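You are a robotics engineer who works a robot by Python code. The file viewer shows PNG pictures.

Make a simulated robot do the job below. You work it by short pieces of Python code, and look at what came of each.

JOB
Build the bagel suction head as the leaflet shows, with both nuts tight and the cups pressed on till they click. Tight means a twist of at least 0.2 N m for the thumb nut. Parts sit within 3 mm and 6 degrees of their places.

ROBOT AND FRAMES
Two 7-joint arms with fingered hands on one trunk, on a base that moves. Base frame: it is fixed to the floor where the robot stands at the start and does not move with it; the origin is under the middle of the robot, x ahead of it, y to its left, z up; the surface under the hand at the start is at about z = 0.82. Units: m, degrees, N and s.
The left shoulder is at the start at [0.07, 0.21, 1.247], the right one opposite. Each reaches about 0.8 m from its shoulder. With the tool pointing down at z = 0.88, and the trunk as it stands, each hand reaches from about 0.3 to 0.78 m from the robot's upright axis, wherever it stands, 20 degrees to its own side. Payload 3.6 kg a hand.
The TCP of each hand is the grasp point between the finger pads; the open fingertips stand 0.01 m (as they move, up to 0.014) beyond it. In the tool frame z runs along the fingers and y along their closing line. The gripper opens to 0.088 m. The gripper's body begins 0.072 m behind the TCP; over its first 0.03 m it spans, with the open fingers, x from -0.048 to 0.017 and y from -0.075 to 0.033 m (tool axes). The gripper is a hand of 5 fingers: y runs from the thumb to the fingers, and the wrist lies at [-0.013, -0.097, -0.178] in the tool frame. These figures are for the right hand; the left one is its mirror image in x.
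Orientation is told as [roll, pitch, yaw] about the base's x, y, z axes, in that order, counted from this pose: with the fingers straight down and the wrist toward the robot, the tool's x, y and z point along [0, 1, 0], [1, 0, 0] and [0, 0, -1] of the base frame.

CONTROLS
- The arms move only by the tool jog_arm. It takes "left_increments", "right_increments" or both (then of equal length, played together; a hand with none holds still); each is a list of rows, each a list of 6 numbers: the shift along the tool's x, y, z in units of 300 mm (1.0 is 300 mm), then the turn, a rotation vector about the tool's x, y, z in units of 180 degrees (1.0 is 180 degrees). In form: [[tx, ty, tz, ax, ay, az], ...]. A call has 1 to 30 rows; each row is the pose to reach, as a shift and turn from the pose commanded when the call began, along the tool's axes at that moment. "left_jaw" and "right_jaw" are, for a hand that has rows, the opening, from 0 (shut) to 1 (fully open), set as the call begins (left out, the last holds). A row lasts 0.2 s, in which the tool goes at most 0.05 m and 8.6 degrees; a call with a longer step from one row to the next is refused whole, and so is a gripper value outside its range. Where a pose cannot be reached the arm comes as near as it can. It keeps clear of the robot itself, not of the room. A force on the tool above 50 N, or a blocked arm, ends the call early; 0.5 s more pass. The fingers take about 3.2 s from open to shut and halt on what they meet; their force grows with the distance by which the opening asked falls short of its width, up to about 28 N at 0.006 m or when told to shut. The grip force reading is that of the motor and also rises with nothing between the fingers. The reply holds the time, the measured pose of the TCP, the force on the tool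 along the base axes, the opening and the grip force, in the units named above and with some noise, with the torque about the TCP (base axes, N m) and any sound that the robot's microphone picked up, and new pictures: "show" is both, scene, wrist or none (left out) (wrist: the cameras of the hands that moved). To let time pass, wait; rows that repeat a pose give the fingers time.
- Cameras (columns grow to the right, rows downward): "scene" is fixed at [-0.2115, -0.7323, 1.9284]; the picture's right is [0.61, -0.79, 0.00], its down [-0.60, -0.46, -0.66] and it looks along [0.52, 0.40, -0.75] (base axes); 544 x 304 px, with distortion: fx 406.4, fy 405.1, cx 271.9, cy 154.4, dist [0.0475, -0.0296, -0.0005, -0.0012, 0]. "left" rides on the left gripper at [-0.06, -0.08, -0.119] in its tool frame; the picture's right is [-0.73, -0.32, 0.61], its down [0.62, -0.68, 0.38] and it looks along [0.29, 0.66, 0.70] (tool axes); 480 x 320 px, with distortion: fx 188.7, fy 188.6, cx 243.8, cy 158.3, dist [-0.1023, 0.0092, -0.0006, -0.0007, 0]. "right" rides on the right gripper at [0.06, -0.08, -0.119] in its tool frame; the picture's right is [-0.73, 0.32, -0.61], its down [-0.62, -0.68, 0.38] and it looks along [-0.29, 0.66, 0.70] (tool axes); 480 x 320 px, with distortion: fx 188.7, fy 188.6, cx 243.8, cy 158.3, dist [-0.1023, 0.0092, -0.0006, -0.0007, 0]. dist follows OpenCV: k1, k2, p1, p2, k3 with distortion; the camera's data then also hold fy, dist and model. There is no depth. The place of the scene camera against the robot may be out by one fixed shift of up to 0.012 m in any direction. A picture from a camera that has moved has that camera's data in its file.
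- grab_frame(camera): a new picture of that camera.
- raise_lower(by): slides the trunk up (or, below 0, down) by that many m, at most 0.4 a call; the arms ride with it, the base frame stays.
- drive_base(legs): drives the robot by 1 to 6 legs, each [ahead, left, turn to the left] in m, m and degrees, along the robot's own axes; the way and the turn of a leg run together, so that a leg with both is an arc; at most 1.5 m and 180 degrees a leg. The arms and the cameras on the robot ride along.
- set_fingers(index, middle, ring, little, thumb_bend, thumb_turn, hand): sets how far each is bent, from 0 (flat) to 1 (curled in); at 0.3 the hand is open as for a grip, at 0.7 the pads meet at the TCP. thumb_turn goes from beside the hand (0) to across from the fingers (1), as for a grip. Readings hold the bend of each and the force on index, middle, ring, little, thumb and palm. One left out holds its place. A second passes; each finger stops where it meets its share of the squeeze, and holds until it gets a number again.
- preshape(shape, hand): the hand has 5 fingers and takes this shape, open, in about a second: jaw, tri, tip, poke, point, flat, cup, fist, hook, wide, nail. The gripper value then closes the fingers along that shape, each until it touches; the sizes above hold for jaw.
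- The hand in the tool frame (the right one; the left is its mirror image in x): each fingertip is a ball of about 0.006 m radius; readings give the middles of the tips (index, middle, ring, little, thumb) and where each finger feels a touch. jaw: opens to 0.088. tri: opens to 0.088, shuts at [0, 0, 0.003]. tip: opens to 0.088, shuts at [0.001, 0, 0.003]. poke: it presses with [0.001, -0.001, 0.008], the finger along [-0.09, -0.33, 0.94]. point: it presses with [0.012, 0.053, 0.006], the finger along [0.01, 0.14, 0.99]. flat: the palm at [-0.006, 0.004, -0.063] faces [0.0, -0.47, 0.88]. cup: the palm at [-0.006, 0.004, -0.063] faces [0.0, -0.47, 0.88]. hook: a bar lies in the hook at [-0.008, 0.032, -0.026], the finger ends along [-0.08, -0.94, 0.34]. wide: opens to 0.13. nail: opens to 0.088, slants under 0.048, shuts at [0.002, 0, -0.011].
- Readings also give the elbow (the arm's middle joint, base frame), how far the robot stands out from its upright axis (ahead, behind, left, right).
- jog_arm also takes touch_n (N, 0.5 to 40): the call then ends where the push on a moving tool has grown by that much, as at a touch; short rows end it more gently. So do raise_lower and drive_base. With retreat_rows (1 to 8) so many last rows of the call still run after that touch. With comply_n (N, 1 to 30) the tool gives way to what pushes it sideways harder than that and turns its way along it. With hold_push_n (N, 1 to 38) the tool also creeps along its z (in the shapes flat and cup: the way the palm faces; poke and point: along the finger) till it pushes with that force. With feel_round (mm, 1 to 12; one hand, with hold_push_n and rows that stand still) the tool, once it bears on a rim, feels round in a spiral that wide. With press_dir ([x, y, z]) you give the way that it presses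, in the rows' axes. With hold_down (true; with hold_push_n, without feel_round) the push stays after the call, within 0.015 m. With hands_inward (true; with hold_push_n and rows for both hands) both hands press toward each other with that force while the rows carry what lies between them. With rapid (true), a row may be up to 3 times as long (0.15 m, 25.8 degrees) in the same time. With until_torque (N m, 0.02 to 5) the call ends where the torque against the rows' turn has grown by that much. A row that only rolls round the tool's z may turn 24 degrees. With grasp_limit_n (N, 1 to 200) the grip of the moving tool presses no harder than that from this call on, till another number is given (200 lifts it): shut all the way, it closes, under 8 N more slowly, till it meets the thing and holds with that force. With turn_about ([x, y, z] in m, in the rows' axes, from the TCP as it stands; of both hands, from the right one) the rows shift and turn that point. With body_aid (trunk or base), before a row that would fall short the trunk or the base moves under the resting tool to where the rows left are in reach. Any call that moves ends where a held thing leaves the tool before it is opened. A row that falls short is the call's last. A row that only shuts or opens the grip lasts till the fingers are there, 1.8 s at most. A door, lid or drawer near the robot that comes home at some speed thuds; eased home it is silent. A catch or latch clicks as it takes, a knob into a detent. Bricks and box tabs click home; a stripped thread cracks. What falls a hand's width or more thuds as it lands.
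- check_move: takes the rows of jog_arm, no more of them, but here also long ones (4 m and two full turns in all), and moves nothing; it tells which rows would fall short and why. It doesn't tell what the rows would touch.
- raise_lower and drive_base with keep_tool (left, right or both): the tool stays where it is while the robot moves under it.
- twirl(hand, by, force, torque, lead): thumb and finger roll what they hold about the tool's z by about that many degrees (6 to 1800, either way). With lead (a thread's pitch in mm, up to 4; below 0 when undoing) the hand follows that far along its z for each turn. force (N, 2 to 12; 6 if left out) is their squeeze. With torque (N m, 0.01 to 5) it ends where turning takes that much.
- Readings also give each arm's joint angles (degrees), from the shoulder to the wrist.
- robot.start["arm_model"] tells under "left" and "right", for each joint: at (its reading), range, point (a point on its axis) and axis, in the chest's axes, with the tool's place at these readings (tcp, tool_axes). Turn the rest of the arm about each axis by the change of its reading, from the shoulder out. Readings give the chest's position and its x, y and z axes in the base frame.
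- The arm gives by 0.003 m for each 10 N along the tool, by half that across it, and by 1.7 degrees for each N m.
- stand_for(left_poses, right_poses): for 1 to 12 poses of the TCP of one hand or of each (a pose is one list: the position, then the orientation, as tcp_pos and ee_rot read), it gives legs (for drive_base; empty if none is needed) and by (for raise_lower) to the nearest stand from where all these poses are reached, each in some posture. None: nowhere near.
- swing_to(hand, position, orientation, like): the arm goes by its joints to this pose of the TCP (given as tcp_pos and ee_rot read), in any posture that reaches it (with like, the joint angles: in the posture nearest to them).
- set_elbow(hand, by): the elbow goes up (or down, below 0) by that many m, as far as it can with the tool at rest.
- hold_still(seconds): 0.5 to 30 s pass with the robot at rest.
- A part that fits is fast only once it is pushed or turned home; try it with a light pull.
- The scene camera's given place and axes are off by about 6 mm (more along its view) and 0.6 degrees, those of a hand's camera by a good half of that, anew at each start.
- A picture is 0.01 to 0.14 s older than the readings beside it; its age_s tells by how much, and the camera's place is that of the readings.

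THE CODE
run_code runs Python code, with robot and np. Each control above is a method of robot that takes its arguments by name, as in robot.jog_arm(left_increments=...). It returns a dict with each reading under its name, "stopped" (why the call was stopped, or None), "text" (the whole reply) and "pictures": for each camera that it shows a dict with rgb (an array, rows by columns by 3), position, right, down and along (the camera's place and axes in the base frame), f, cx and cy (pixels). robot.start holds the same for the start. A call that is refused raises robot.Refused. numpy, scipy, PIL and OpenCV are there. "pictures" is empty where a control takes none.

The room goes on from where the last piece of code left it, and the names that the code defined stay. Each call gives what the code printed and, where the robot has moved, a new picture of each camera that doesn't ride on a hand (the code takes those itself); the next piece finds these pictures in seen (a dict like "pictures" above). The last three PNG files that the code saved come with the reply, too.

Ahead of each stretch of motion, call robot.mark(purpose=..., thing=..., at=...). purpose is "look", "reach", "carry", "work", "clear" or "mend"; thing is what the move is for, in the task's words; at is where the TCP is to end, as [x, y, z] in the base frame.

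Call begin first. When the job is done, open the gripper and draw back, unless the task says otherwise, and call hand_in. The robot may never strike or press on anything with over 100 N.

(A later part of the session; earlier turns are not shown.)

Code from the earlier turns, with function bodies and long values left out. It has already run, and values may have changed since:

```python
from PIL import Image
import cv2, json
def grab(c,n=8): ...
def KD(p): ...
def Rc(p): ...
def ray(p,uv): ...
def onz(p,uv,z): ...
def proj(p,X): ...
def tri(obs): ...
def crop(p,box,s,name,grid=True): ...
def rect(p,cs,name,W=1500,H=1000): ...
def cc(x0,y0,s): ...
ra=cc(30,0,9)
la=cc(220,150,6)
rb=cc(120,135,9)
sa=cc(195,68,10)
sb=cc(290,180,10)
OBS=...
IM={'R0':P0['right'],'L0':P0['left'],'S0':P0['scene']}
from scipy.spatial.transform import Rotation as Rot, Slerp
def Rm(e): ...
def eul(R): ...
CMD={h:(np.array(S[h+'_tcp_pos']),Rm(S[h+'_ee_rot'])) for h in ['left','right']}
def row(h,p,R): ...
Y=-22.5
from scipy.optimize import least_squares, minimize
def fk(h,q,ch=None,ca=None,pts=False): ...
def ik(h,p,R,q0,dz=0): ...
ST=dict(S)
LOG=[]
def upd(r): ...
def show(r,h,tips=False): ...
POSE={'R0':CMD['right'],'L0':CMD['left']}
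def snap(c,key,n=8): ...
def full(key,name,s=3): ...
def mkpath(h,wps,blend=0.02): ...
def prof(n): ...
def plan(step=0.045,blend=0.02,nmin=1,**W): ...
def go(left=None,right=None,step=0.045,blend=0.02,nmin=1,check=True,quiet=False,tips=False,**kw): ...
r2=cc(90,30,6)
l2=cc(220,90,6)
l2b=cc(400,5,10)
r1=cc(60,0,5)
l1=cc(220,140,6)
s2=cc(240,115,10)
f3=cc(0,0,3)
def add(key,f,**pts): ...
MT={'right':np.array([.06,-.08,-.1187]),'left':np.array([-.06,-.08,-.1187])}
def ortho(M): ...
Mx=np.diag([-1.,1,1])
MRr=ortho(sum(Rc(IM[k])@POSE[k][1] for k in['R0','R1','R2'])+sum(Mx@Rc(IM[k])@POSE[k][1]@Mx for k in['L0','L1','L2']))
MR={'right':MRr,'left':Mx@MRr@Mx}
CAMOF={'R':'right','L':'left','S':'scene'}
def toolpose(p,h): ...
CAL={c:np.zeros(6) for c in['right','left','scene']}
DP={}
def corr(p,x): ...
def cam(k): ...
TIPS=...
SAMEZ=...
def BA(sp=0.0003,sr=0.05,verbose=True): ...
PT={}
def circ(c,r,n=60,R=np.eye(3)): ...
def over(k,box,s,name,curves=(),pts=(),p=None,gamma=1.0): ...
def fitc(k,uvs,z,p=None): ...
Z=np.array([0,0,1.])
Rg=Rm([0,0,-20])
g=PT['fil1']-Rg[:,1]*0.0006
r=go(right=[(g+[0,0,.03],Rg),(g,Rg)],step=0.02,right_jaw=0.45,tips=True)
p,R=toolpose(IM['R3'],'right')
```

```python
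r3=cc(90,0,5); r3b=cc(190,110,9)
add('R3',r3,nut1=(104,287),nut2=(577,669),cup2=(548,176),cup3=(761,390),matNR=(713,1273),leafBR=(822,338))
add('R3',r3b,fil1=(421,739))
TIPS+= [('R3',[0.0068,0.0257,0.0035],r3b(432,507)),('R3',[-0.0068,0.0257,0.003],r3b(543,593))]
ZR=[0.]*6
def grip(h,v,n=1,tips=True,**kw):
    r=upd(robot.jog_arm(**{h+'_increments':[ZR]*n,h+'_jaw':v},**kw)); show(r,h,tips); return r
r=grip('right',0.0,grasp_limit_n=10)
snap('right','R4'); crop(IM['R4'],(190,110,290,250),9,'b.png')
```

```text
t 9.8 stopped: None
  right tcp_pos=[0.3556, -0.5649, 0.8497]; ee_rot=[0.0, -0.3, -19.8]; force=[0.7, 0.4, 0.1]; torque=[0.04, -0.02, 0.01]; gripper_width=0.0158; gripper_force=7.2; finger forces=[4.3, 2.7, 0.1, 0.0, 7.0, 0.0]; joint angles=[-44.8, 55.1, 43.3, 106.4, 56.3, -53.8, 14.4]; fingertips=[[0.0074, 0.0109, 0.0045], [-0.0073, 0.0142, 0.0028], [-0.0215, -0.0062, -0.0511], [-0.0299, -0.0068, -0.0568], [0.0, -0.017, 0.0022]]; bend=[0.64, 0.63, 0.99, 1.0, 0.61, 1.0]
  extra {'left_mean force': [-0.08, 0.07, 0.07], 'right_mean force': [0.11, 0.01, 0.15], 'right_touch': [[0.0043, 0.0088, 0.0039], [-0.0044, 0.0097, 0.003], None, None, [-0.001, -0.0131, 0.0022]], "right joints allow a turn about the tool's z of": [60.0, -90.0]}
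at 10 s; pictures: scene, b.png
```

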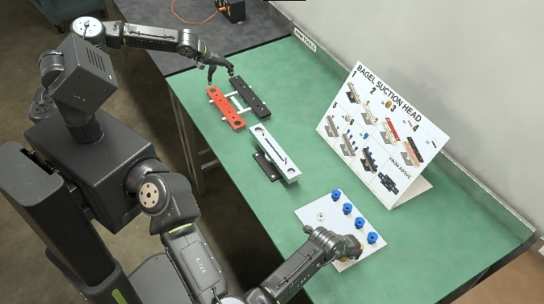

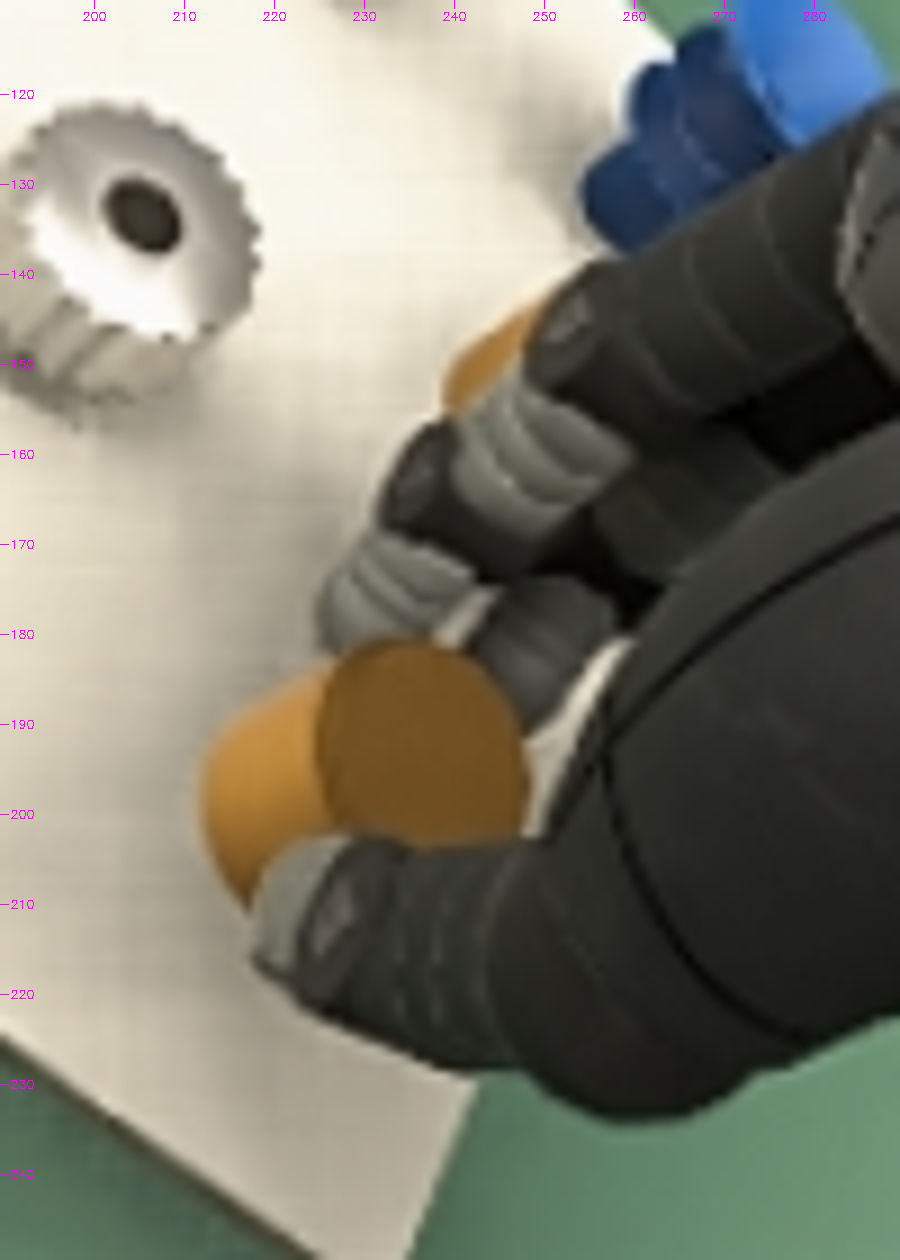

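```python
add('R4',r3b,nut2=(142,216))
BA(0.0005,0.07,False)
print({n:PT[n] for n in['fil1','fil2','pockL','pockR','matNR']})
DP['R4']=DP.get('R4',0)
c,rr=fitc('R4',[r3b(*x) for x in[(316,740),(340,670),(405,639),(480,672),(528,780),(335,815)]],PT['fil1'][2])
p,R=toolpose(corr(IM['R4'],DP['R4']),'right'); top_t=R.T@(np.r_[c,PT['fil1'][2]]-p); print(top_t,rr)
Rp=Rm([0,0,0]); off=np.array([-0.0012,-0.0015,0.0222])
tgt=PT['pockL']+0.010*Z-Rp@off
robot.mark(purpose='carry',thing='first brass filter into the left pocket',at=(tgt-0.022*Z).tolist())
p0,Ra=CMD['right']
r=go(right=[(np.r_[p0[:2],0.92],Ra),([0.40,-0.44,0.985],Rm([0,0,-14])),(np.r_[tgt[:2],0.985],Rp),(tgt,Rp)],blend=0.03,tips=True)
snap('right','R5');snap('left','L5');full('R5','a.png');crop(IM['L5'],(380,0,480,115),9,'b.png')
```

```text
right [3.8475 1.5177 0.2808] [ 0.1881 -0.0431  0.0428] sd [0.5653 0.5211 1.2546]
left [-2.5503 -3.1754  7.5356] [ 0.0233 -0.0384  0.0145] sd [0.6937 0.6549 2.1446]
scene [-0.6093  2.0608 -1.8378] [-0.2046  0.2974  0.0128] sd [5.0339 4.8109 3.0474]
rms 0.3976446780216694
{'fil1': array([ 0.3551, -0.5645,  0.8507]), 'fil2': array([ 0.4075, -0.5885,  0.8508]), 'pockL': array([ 0.5681, -0.0814,  0.8969]), 'pockR': array([ 0.4846, -0.2848,  0.8969]), 'matNR': array([ 0.3104, -0.5806,  0.8276])}
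[-0.0011 -0.0016 -0.0012] 0.011548142117352434
NOT MOVED right hand would fall short: row 15, 16, 17, 18 (row 15: joint 1, 2 at its end (1 is at the shoulder); short by 0.017 m and 1.0 degrees; another posture of the arm reaches the last pose; with body_aid the robot looks for a place from which the rows are in reach)
right fingertips at the last pose, as now bent (base frame): [[0.581, -0.073, 0.921], [0.584, -0.088, 0.922], [0.565, -0.101, 0.977], [0.564, -0.11, 0.982], [0.553, -0.08, 0.924]]
Traceback (most recent call last):
  File "code18", line 12, in <module>
    r=go(right=[(np.r_[p0[:2],0.92],Ra),([0.40,-0.44,0.985],Rm([0,0,-14])),(np.r_[tgt[:2],0.985],Rp),(tgt,Rp)],blend=0.03,tips=True)
  File "code11", line 25, in go
    if 'every row is in reach' not in c['text']: print('NOT MOVED',c['text']); raise RuntimeError('reach')
                                                                               ^^^^^^^^^^^^^^^^^^^^^^^^^^^
RuntimeError: reach
at 10 s; pictures: scene
```

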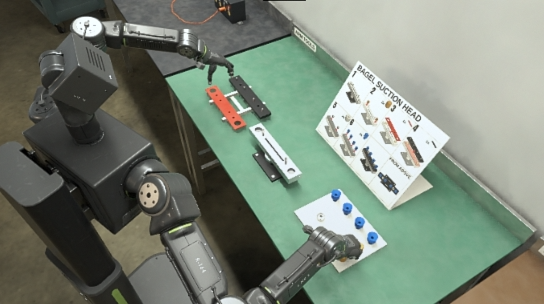

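```python
def chk(**W):
    c=robot.check_move(**plan(0.045,0.03,1,**W)); return c['text'].split('\n')[0][:150]
for yaw in [-22,0,15,30,45]:
  for mid,ym in [([0.40,-0.44,0.97],None),([0.45,-0.42,0.93],-20),([0.45,-0.42,0.93],10),([0.40,-0.30,0.93],None),([0.56,-0.36,0.94],None)]:
    Rq=Rm([0,0,yaw]); ym=(-20+yaw)/2 if ym is None else ym
    print(yaw,mid,ym,chk(right=[(np.r_[p0[:2],0.905],Ra),(mid,Rm([0,0,ym])),([.5,-.2,.97],Rq),(np.r_[tgt[:2],0.97],Rq),(tgt-0.022*Z,Rq)]))
```

```text
-22 [0.4, -0.44, 0.97] -21.0 right hand would fall short: row 14, 15, 16, 17, 18 (row 14: joint 1, 2 at its end (1 is at the shoulder); short by 0.02 m and 0.0 degrees; another po
-22 [0.45, -0.42, 0.93] -20 every row is in reach
-22 [0.45, -0.42, 0.93] 10 every row is in reach
-22 [0.4, -0.3, 0.93] -21.0 every row is in reach
-22 [0.56, -0.36, 0.94] -21.0 every row is in reach
0 [0.4, -0.44, 0.97] -10.0 right hand would fall short: row 15, 16, 17, 18 (row 15: joint 1, 2 at its end (1 is at the shoulder); short by 0.026 m and 0.0 degrees; another postu
0 [0.45, -0.42, 0.93] -20 every row is in reach
0 [0.45, -0.42, 0.93] 10 every row is in reach
0 [0.4, -0.3, 0.93] -10.0 every row is in reach
0 [0.56, -0.36, 0.94] -10.0 every row is in reach
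15 [0.4, -0.44, 0.97] -2.5 right hand would fall short: row 15, 16, 17, 18 (row 15: joint 1, 2 at its end (1 is at the shoulder); short by 0.009 m and 0.0 degrees; another postu
15 [0.45, -0.42, 0.93] -20 every row is in reach
15 [0.45, -0.42, 0.93] 10 every row is in reach
15 [0.4, -0.3, 0.93] -2.5 every row is in reach
15 [0.56, -0.36, 0.94] -2.5 every row is in reach
30 [0.4, -0.44, 0.97] 5.0 right hand would fall short: row 16, 17, 18 (row 16: joint 1, 2 at its end (1 is at the shoulder); short by 0.026 m and 0.0 degrees; another posture o
30 [0.45, -0.42, 0.93] -20 every row is in reach
30 [0.45, -0.42, 0.93] 10 every row is in reach
30 [0.4, -0.3, 0.93] 5.0 every row is in reach
30 [0.56, -0.36, 0.94] 5.0 every row is in reach
45 [0.4, -0.44, 0.97] 12.5 right hand would fall short: row 17, 18, 19 (row 17: joint 1, 2 at its end (1 is at the shoulder); short by 0.026 m and 0.0 degrees; another posture o
45 [0.45, -0.42, 0.93] -20 every row is in reach
45 [0.45, -0.42, 0.93] 10 every row is in reach
45 [0.4, -0.3, 0.93] 12.5 every row is in reach
45 [0.56, -0.36, 0.94] 12.5 every row is in reach
at 10 s; pictures: scene
```

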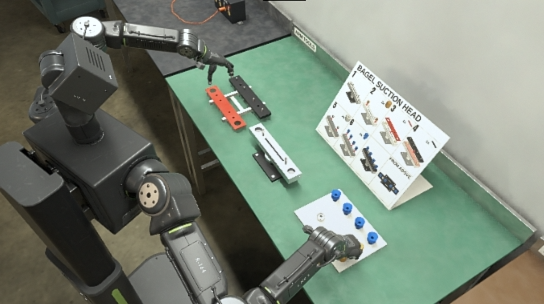

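```python
r=go(right=[(np.r_[p0[:2],0.905],Ra),([0.45,-0.42,0.935],Rm([0,0,-12])),([0.49,-0.29,0.975],Rm([0,0,-6])),(np.r_[tgt[:2],0.98],Rp),(tgt,Rp)],blend=0.025,tips=True)
snap('right','R5');snap('left','L5');full('R5','a.png');crop(IM['L5'],(380,0,480,115),9,'b.png'); print(tgt)
```

```text
t 15.3 stopped: None
  right tcp_pos=[0.571, -0.0821, 0.9247]; ee_rot=[0.0, 0.4, -0.4]; force=[-0.1, 0.4, 0.0]; torque=[-0.02, 0.03, 0.02]; gripper_width=0.0135; gripper_force=10.2; finger forces=[0.6, 8.6, 0.0, 0.1, 8.5, 0.0]; joint angles=[89.7, 32.7, -100.6, 102.0, 50.6, -69.5, 79.9]; fingertips=[[0.0075, 0.0062, 0.0032], [-0.0065, 0.0149, 0.0033], [-0.0209, -0.0025, -0.0553], [-0.0311, -0.005, -0.0595], [-0.0001, -0.0143, 0.0015]]; bend=[0.7, 0.62, 1.0, 1.0, 0.62, 1.0]
  extra {'right_touch': [[0.0034, 0.0043, 0.0025], [-0.0068, 0.0105, 0.0034], None, None, [-0.0021, -0.009, 0.0014]], "right joints allow a turn about the tool's z of": [80.0, -120.0]}
[ 0.5696 -0.0802  0.9291]
at 15 s; pictures: scene, a.png, b.png
```

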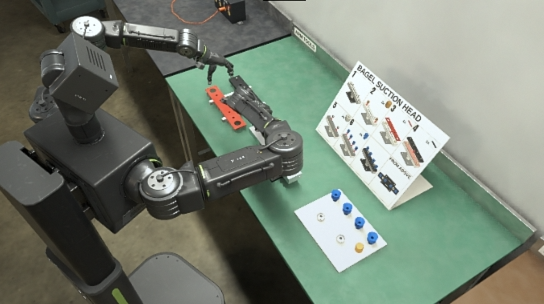

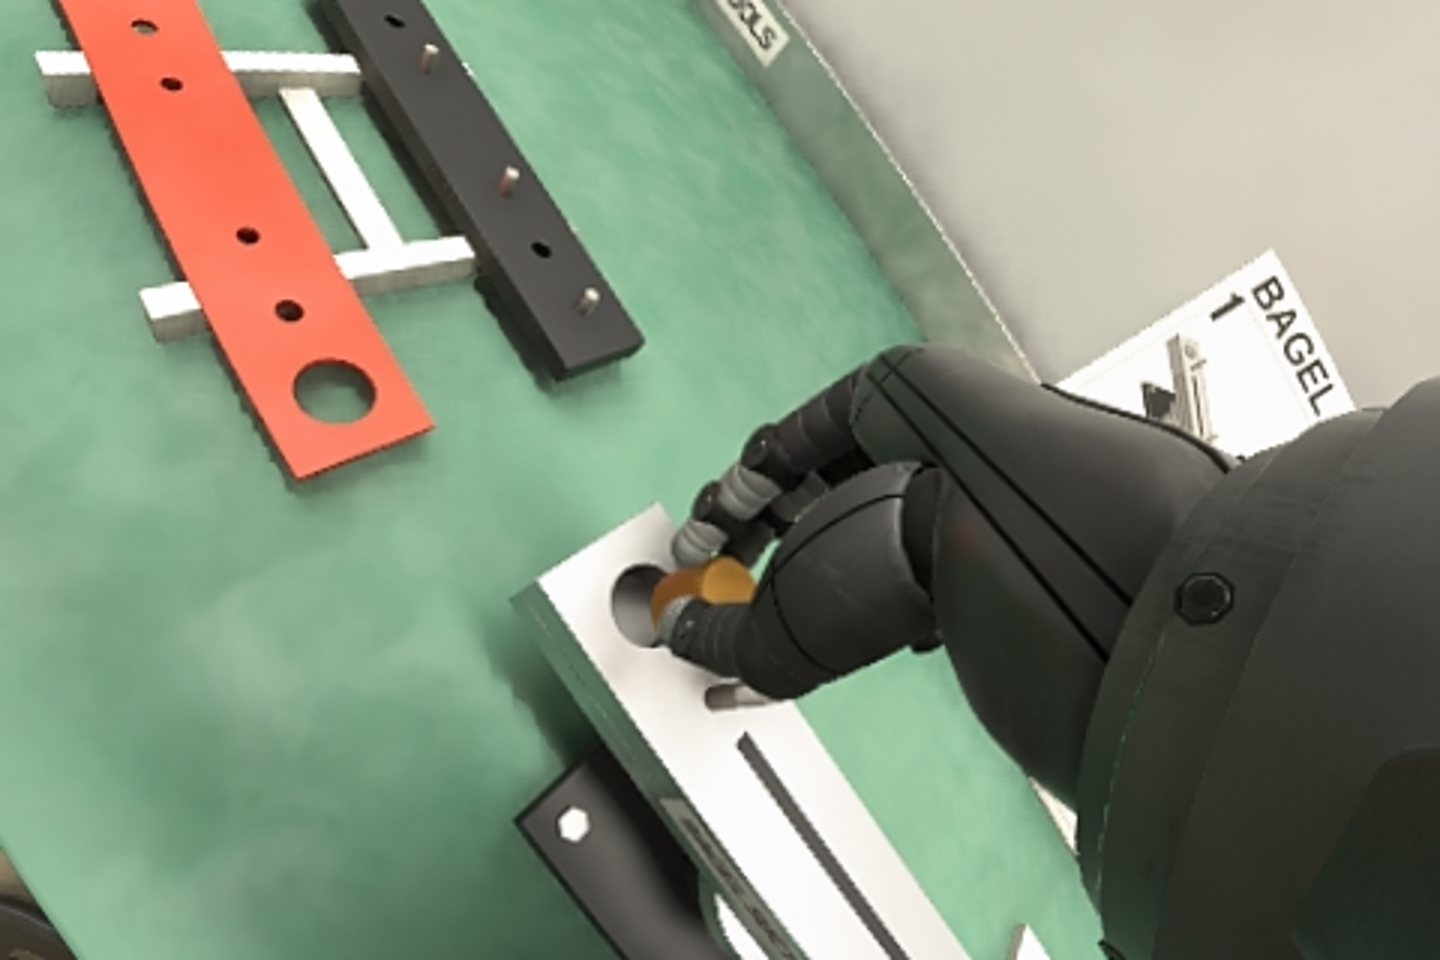

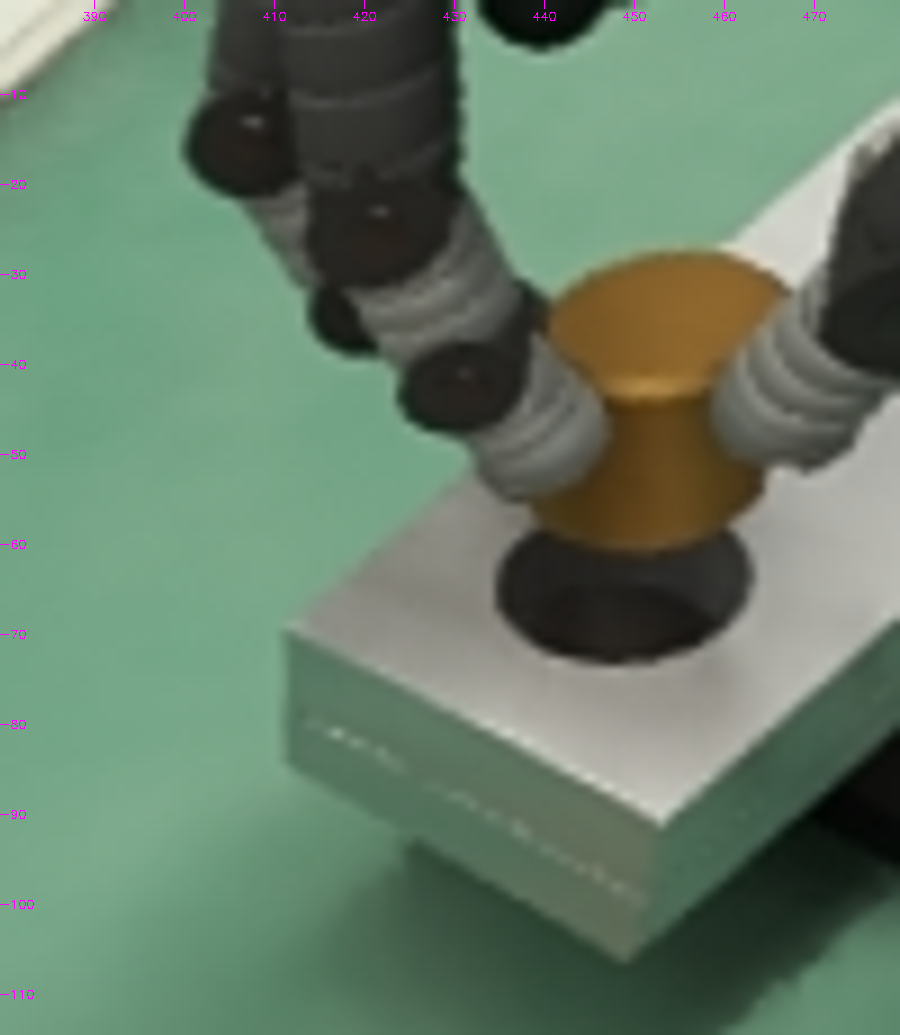

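```python
MEAS=dict(CMD)
def chain(C,M,T):
    return C[0]+C[1]@(M[1].T@(np.array(T[0])-M[0])), C[1]@M[1].T@T[1]
C=(np.array([.351,-.557,.925]),Rm([0,0,-20]))
C=chain(C,(np.array([0.3507,-0.5559,0.9256]),Rm([.3,0,-19.9])),(g,Rg))
C=chain(C,(np.array([0.3556,-0.5649,0.8497]),Rm([0,-.3,-19.8])),(tgt,Rp))
print(C[0],eul(C[1]))
CMD['right']=C; CMD['left']=(np.array([.6255,.137,.98]),Rm([0,0,Y]))
def upd(r):
    for k,v in r.items():
        if k!='pictures': ST[k]=v
    for h in ['left','right']:
        if h+'_tcp_pos' in r: MEAS[h]=(np.array(r[h+'_tcp_pos']),Rm(r[h+'_ee_rot']))
    LOG.append({k:v for k,v in r.items() if k!='pictures'}); return r
def jog(**kw):
    r=upd(robot.jog_arm(**kw))
    for h in ['left','right']:
        if h+'_increments' in kw:
            w=np.array(kw[h+'_increments'][-1]); p,R=CMD[h]
            p2=p+R@w[:3]*.3; R2=R@Rot.from_rotvec(w[3:]*np.pi).as_matrix()
            if r['stopped'] or 'hold_push_n' in kw or 'comply_n' in kw:
                if 'feel_round' in kw or 'comply_n' in kw or np.linalg.norm((MEAS[h][0]-p2)[:2])>0.003: p2=MEAS[h][0].copy()
                p2[2]=MEAS[h][0][2]-0.0003*r[h+'_force'][2]
                if np.degrees(Rot.from_matrix(R2.T@MEAS[h][1]).magnitude())>1.5: R2=MEAS[h][1]
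            CMD[h]=(p2,R2)
    return r
def go(left=None,right=None,step=0.045,blend=0.02,nmin=1,check=True,quiet=False,tips=False,**kw):
    W={h:w for h,w in(('left',left),('right',right)) if w}
    rows=plan(step,blend,nmin,**W)
    if check:
        c=robot.check_move(**rows)
        if 'every row is in reach' not in c['text']: print('NOT MOVED',c['text']); raise RuntimeError('reach')
    r=jog(**rows,**kw)
    if not quiet:
        show(r,list(W),tips)
        for h in W: print('  cmd',CMD[h][0],eul(CMD[h][1]).round(2))
    return r
def grip(h,v,n=1,tips=True,**kw):
    r=jog(**{h+'_increments':[ZR]*n,h+'_jaw':v},**kw); show(r,h,tips); return r
def snap(c,key,n=8):
    IM[key]=grab(c,n)
    if c!='scene': POSE[key]=MEAS[c]; DP[key]=np.zeros(6)
    return IM[key]
over('R5',(20,0,230,170),6,'a.png',pts=list(PT.values()))
over('R5',(160,160,280,290),9,'b.png',pts=[PT[n] for n in['bodyNL','bodyFL','slotL','boltL','studLb']],curves=[circ(PT['pockL'],.0127)])
```

```text
[ 0.5714 -0.0822  0.9249] [-0.1808  0.3834 -0.3014]
at 15 s; pictures: a.png, b.png
```

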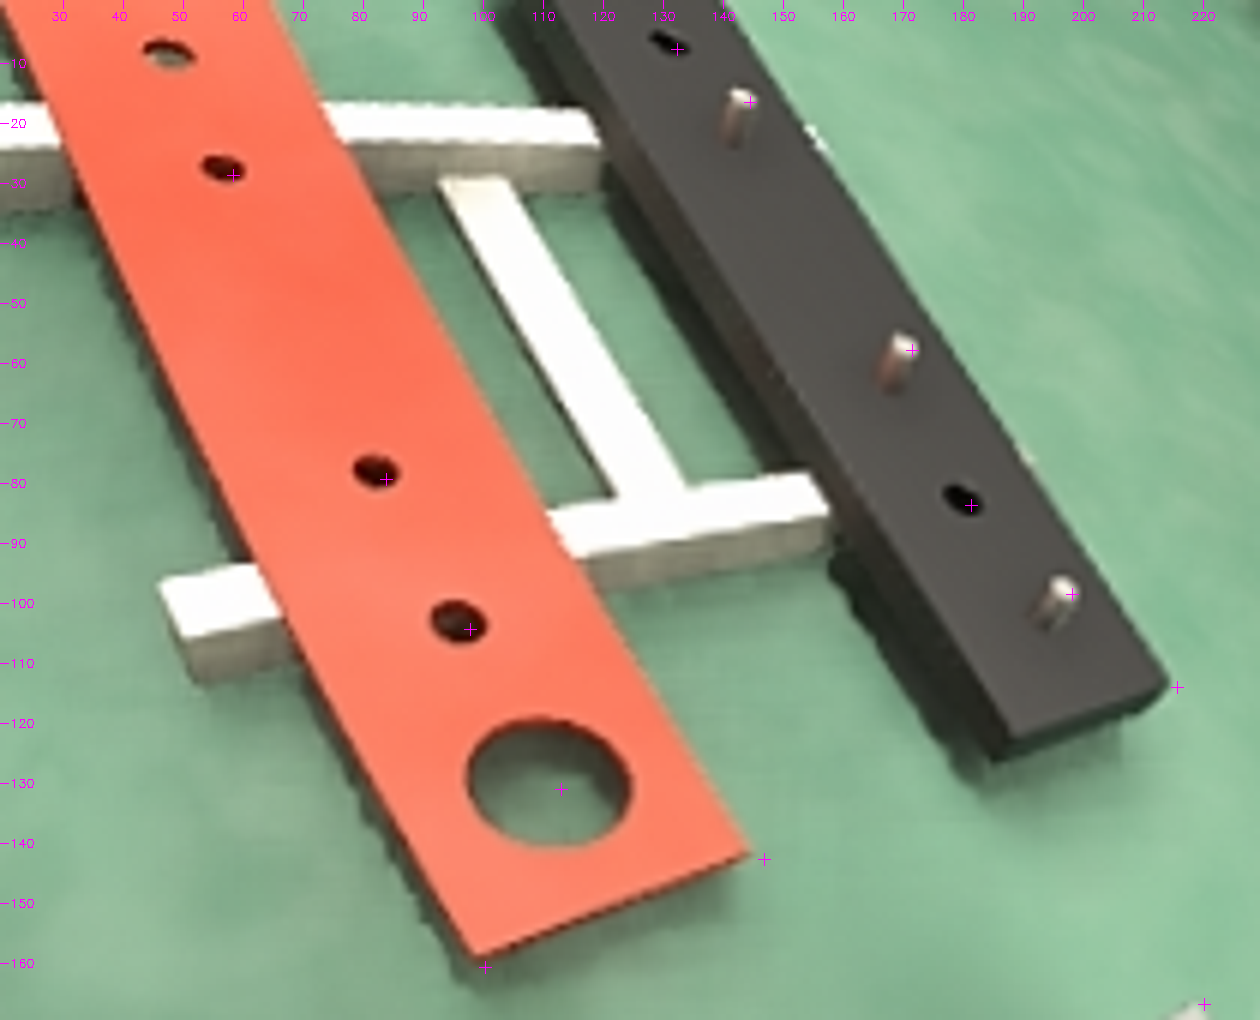

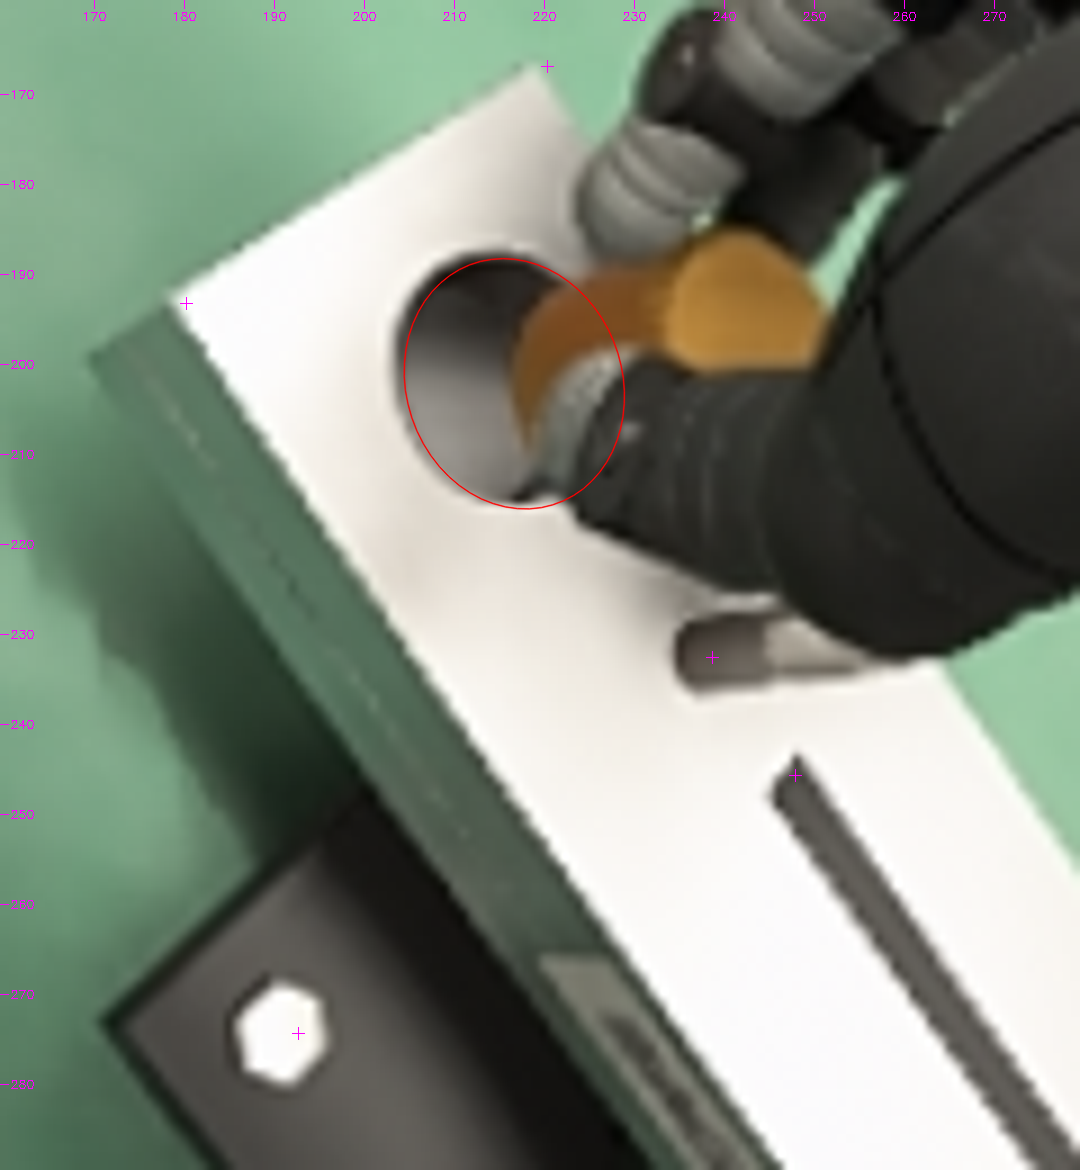

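```python
r5=cc(20,0,6); r5b=cc(160,160,9); l5=cc(380,0,9)
add('R5',r5,gStudL=(169,53),gAirL=(223,168),gAirR=(376,472),gStudR=(458,621),gBigR=(549,781),gFR=(750,848),gNR=(474,956),pStudL=(670,42),pStudR=(963,500),pNip2=(741,97),pNip3=(903,345),pNip4=(1063,589),pFR=(1170,682))
add('R5',r5b,bodyFL=(535,61),bodyNL=(169,296),slotL=(783,772),boltL=(281,1033))
add('L5',l5,bodyFL=(282,628),bodyNL=(662,824),pockL=(624,581))
BA(0.0005,0.07,False)
print({n:PT[n] for n in['fil1','fil2','pockL','pockR','matNR']})
def pd(P,uv):
    a=P[:-1];d=P[1:]-a;t=np.clip(((uv-a)*d).sum(1)/((d*d).sum(1)+1e-12),0,1); v=uv-a-t[:,None]*d; i=np.argmin((v*v).sum(1))
    return np.linalg.norm(v[i])*np.sign(v[i]@(uv-P.mean(0)))
def fitrings(rings,x0,tilt_sd=20):
    # rings: (key, height, radius, [uv]); pose: base point + tilt
    def cs(x): 
        R=Rot.from_rotvec([x[3],x[4],0]).as_matrix(); return [circ(x[:3]+R[:,2]*h,r,90,R) for k,h,r,_ in rings],R
    def f(x):
        res=[]
        for c,(k,h,r,uvs) in zip(cs(x)[0],rings):
            P=proj(cam(k),c); res+=[pd(P,np.array(u))/0.4 for u in uvs]
        return np.r_[res,np.degrees(x[3:])/tilt_sd]
    s=least_squares(f,np.r_[x0,0,0],x_scale=[.001]*3+[.02]*2); c,R=cs(s.x)
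    print('base',s.x[:3],'axis',R[:,2],'rms',np.sqrt(np.mean(s.fun**2)).round(2),'sd',np.sqrt(np.diag(np.linalg.inv(s.jac.T@s.jac))))
    return s.x[:3],R,c
rings=[('L5',0.0225,.0114,[l5(*x) for x in[(560,305),(600,268),(680,249),(740,260),(785,288),(650,394),(620,392),(700,390)]]),
('L5',0.001,.0114,[l5(*x) for x in[(535,508),(570,538),(640,551),(700,542),(750,512)]]),
('R5',0.0225,.0114,[r5b(*x) for x in[(665,320),(680,270),(730,230),(785,255),(825,305),(675,355)]]),
('R5',0.001,.0114,[r5b(*x) for x in[(512,375),(525,330),(560,295),(520,430)]])]
b,Rf,cv=fitrings(rings,PT['pockL']+.005*Z)
over('L5',(400,0,480,115),9,'a.png',cv[:2]); over('R5',(190,160,280,240),10,'b.png',cv[:2]+[circ(PT['pockL'],.0127)])
print(b-PT['pockL'])
```

```text
right [4.0199 1.9429 0.793 ] [ 0.2793 -0.0785  0.0029] sd [0.5049 0.4503 1.2048]
left [-2.3713 -3.3584  7.324 ] [-0.0944 -0.1358  0.0298] sd [0.6409 0.6345 1.3606]
scene [ 1.6799  3.0924 -2.881 ] [-0.1652  0.1888 -0.029 ] sd [4.925  4.6904 3.0063]
rms 0.4254896226344296
{'fil1': array([ 0.3553, -0.5648,  0.8502]), 'fil2': array([ 0.4079, -0.5887,  0.8503]), 'pockL': array([ 0.5682, -0.0807,  0.8963]), 'pockR': array([ 0.4848, -0.2846,  0.8963]), 'matNR': array([ 0.3107, -0.5809,  0.827 ])}
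base [ 0.5691 -0.09    0.9006] axis [ 0.0839 -0.0839  0.9929] rms 1.57 sd [0.0003 0.0003 0.0003 0.0105 0.0184]
[ 0.0009 -0.0094  0.0043]
at 15 s; pictures: a.png, b.png
```

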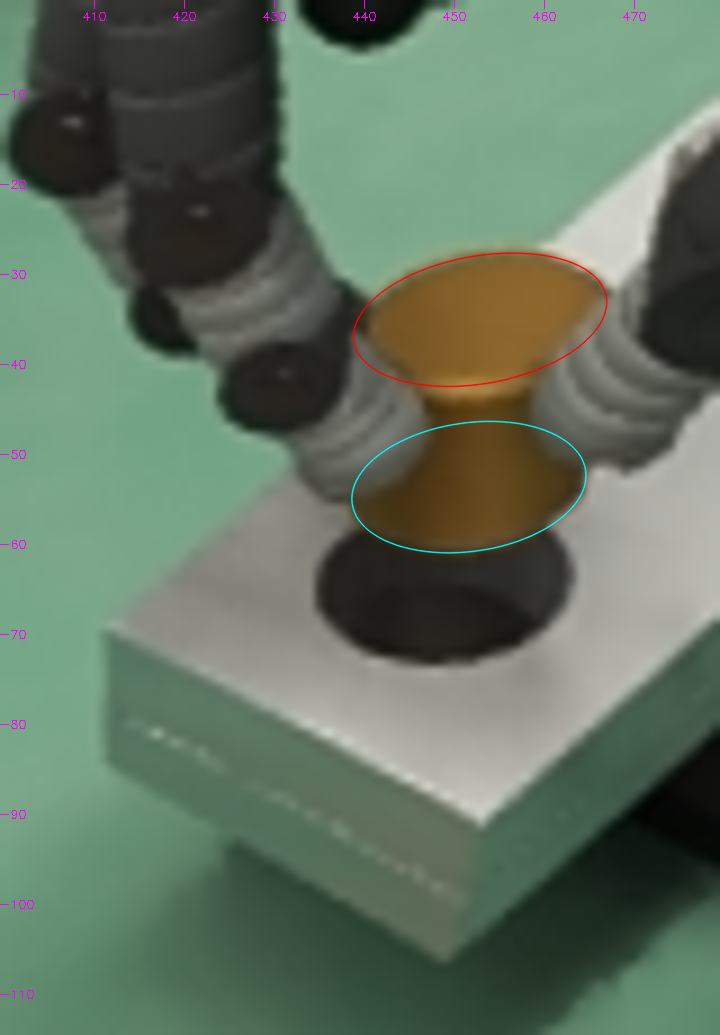

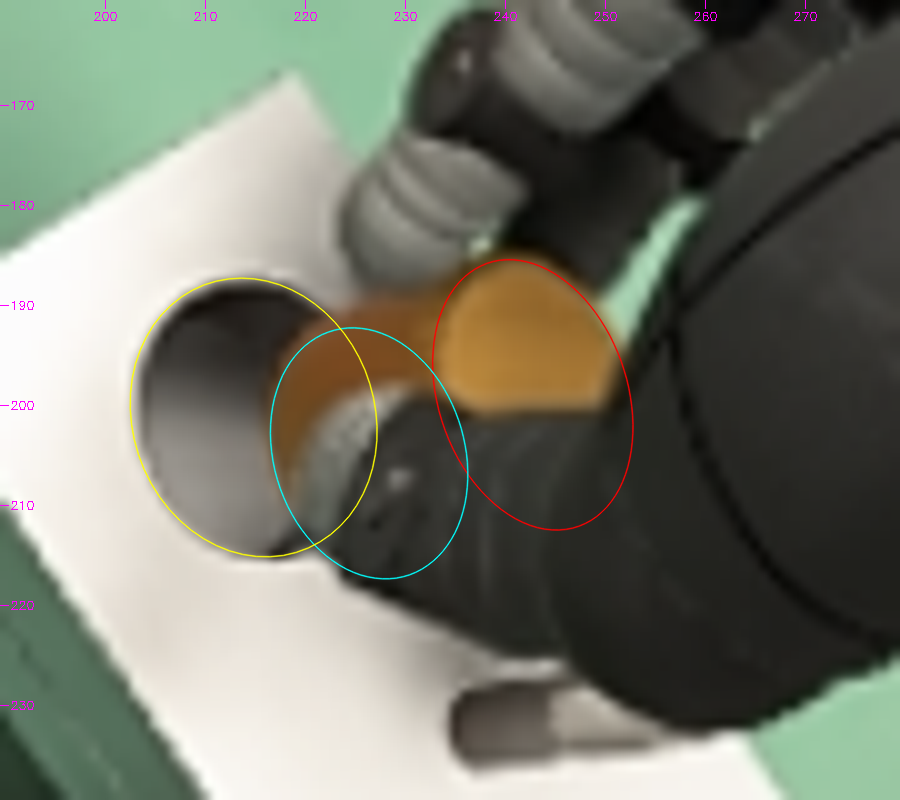

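```python
from scipy.spatial import ConvexHull
from scipy.ndimage import map_coordinates, gaussian_filter
over('R5',(205,175,260,220),20,'a.png',gamma=0.7)
over('L5',(428,20,476,78),18,'b.png',gamma=0.6)
```

```text
at 15 s; pictures: a.png, b.png
```

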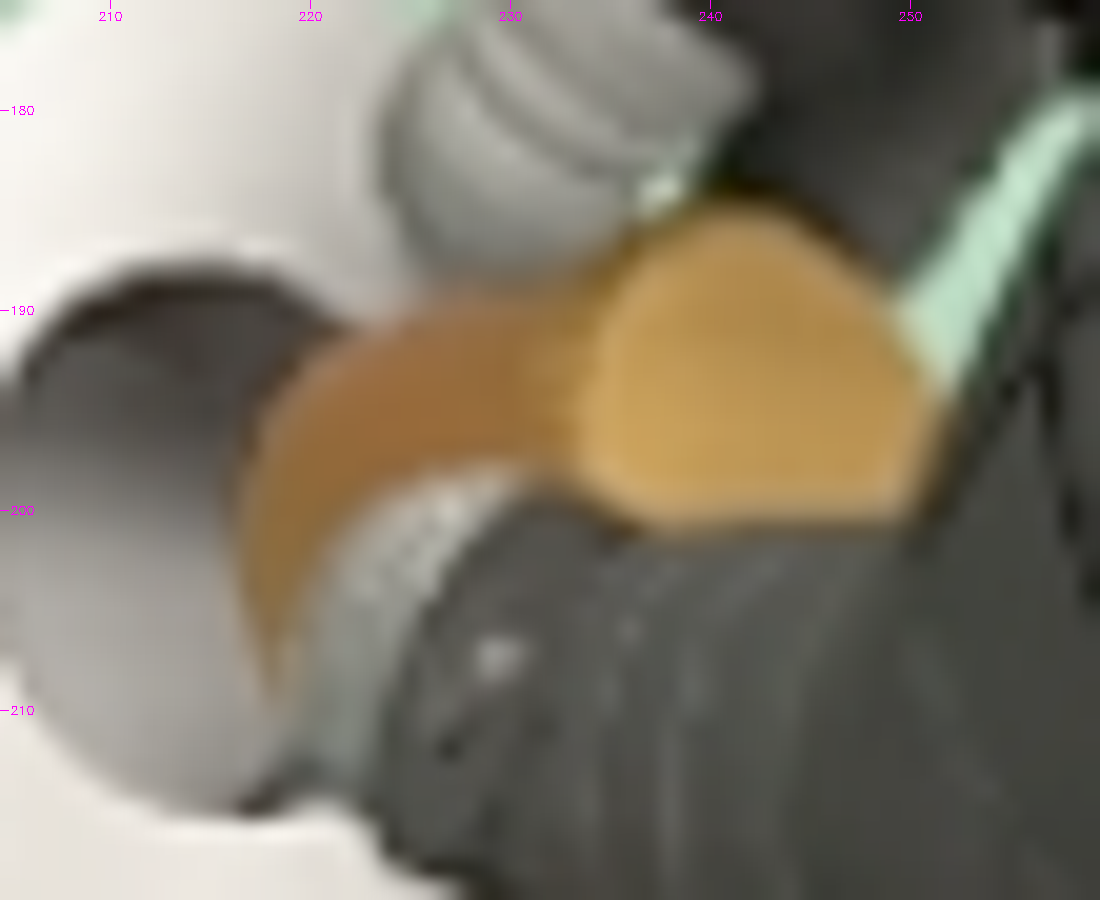

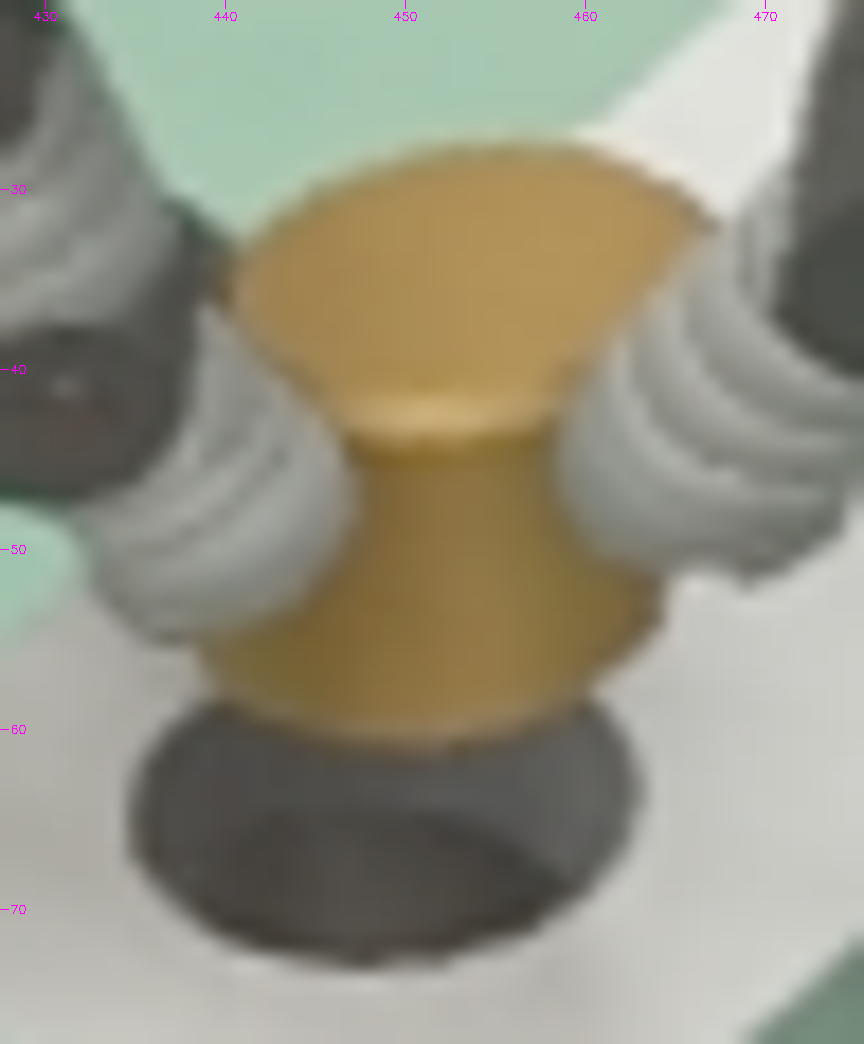

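```python
def cylpts(x,r,h,ch=0.001):
    R=Rot.from_rotvec([x[3],x[4],0]).as_matrix()
    return [circ(x[:3]+R[:,2]*hh,rr,60,R) for hh,rr in[(0,r-ch),(ch,r),(h-ch,r),(h,r-ch)]],R
def hull(P):
    v=ConvexHull(P).vertices; return P[np.r_[v,v[0]]]
def fitcyl(sil,top,x0,r0=.0116,h0=.0235,rsd=.0003,hsd=.001,tilt_sd=20,zsd=1):
    def f(x):
        c,R=cylpts(x,x[5],x[6]); res=[]
        for k,uvs in sil.items():
            P=hull(proj(cam(k),np.vstack(c))); res+=[pd(P,np.array(u))/.4 for u in uvs]
        for k,uvs in top.items():
            P=proj(cam(k),c[2]); res+=[pd(P,np.array(u))/.5 for u in uvs]
        return np.r_[res,np.degrees(x[3:5])/tilt_sd,(x[5]-r0)/rsd,(x[6]-h0)/hsd,(x[2]-x0[2])/zsd]
    s=least_squares(f,np.r_[x0,0,0,r0,h0],x_scale=[.001]*3+[.02]*2+[.001]*2); c,R=cylpts(s.x,*s.x[5:])
    print('base',s.x[:3],'axis',R[:,2],'r,h',s.x[5:],'rms',np.sqrt(np.mean(s.fun**2)).round(2),'sd',np.sqrt(np.diag(np.linalg.inv(s.jac.T@s.jac))))
    return s.x[:3],R,c
_=fitcyl({'R3':[r3b(*x) for x in[(193,775),(215,715),(280,672),(400,612),(480,655),(523,760),(495,850),(400,888),(300,916),(225,870)]]},{'R3':[r3b(*x) for x in[(314,720),(345,825),(425,872)]]},np.r_[PT['fil1'][:2],.827],rsd=.002,hsd=.003,tilt_sd=.01,zsd=.0003)
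a=cc(205,175,20); b_=cc(428,20,18)
b,Rf,cv=fitcyl({'R5':[a(*x) for x in[(270,705),(240,600),(232,520),(260,420),(330,345),(400,315),(660,215),(740,200),(830,245),(900,320),(945,400)]],
 'L5':[b_(*x) for x in[(250,240),(340,180),(430,145),(520,138),(620,155),(710,215),(665,600),(620,675),(520,730),(410,748),(300,730),(220,690),(195,650)]]},
 {'R5':[a(*x) for x in[(570,420),(600,310)]],'L5':[b_(*x) for x in[(420,445),(520,440),(360,438)]]},b)
over('L5',(428,20,476,78),16,'a.png',cv[1:3]); over('R5',(195,175,260,220),16,'b.png',cv[1:3]+[circ(PT['pockL'],.0127)])
print(b-PT['pockL']); p,R=toolpose(corr(IM['R5'],DP['R5']),'right'); print(p,eul(R),R.T@(b-p),R.T@(b+Rf[:,2]*.0235-p))
```

```text
base [ 0.3558 -0.5657  0.827 ] axis [-0. -0.  1.] r,h [0.0119 0.0229] rms 0.44 sd [0.0003 0.0003 0.0003 0.0002 0.0002 0.0002 0.0005]
base [ 0.5695 -0.0896  0.9013] axis [ 0.0487 -0.079   0.9957] r,h [0.0118 0.0228] rms 1.18 sd [0.0002 0.0003 0.0004 0.0145 0.021  0.0002 0.0004]
[ 0.0013 -0.0089  0.0051]
[ 0.5707 -0.0825  0.9243] [-0.1071  0.4267 -0.1801] [-0.0071 -0.001   0.023 ] [-0.009   0.     -0.0004]
at 15 s; pictures: a.png, b.png
```

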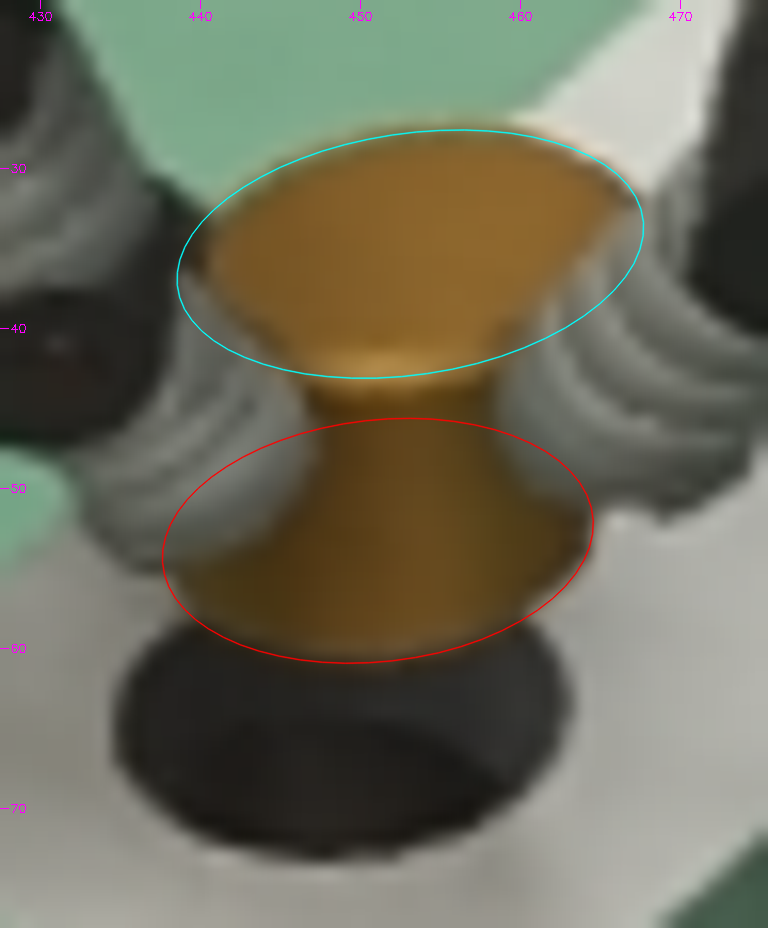

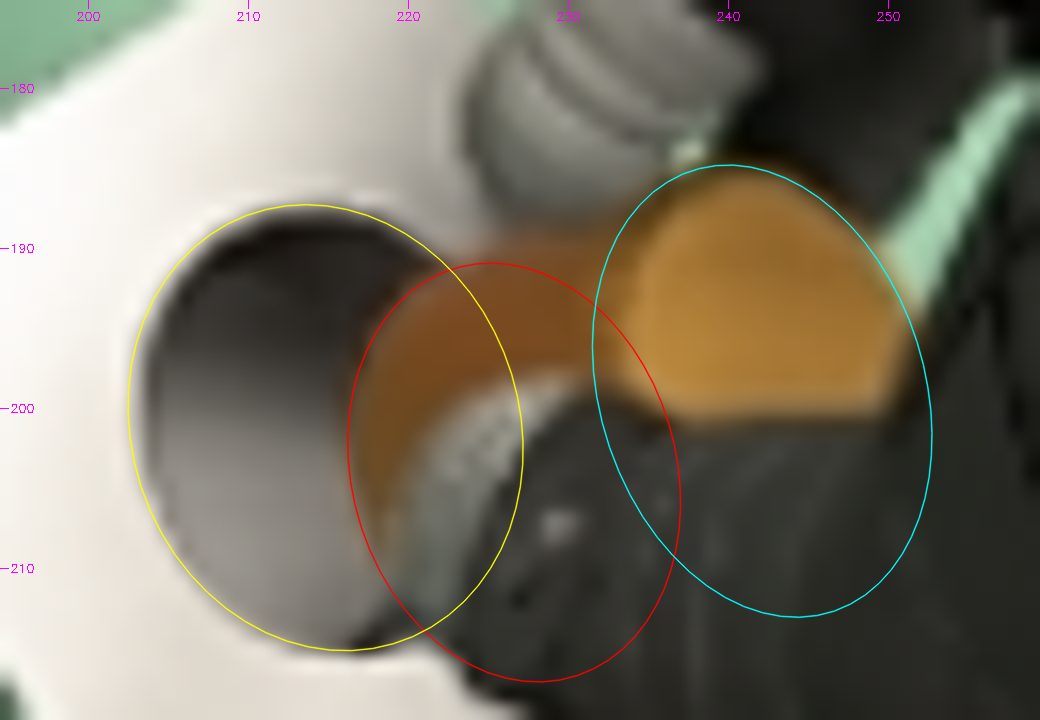

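```python
def align(h,b,axis,target,frac=1.0):
    w=np.cross(axis,Z); dR=Rot.from_rotvec(w*frac).as_matrix(); p,R=CMD[h]
    return np.array(target)+dR@(p-b), dR@R
pT,RT=align('right',b,Rf[:,2],PT['pockL'],0.85)
robot.mark(purpose='carry',thing='first brass filter into the left pocket',at=(pT-0.012*Z).tolist())
r=go(right=[(pT+.004*Z,RT),(pT+.0025*Z,RT)],step=0.008,blend=0.001,tips=True)
snap('right','R6');snap('left','L6')
cv=cylpts(np.r_[PT['pockL']+.0025*Z,0,0],.0118,.0229)[0]
over('L6',(420,20,480,100),12,'a.png',cv[1:3]+[circ(PT['pockL'],.0127)]); over('R6',(190,170,260,225),14,'b.png',cv[1:3]+[circ(PT['pockL'],.0127)])
```

```text
t 16.9 stopped: None
  right tcp_pos=[0.567, -0.0722, 0.9226]; ee_rot=[-4.2, -2.2, -0.1]; force=[0.3, 0.2, -0.8]; torque=[0.01, 0.01, -0.01]; gripper_width=0.0136; gripper_force=9.8; finger forces=[0.5, 8.6, 0.1, 0.1, 8.6, 0.1]; joint angles=[92.8, 28.7, -105.7, 102.4, 48.2, -71.8, 84.3]; fingertips=[[0.0075, 0.0062, 0.0032], [-0.0065, 0.0149, 0.0033], [-0.0209, -0.0025, -0.0553], [-0.0311, -0.005, -0.0595], [-0.0001, -0.0143, 0.0015]]; bend=[0.7, 0.63, 1.0, 1.0, 0.62, 1.0]
  extra {'right_touch': [[0.0033, 0.0039, 0.003], [-0.0075, 0.0099, 0.0028], None, None, [-0.0017, -0.0119, 0.0021]], "right joints allow a turn about the tool's z of": [80.0, -120.0]}
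  cmd [ 0.5691 -0.0717  0.9218] [-4.02 -2.01 -0.25]
at 17 s; pictures: scene, a.png, b.png
```

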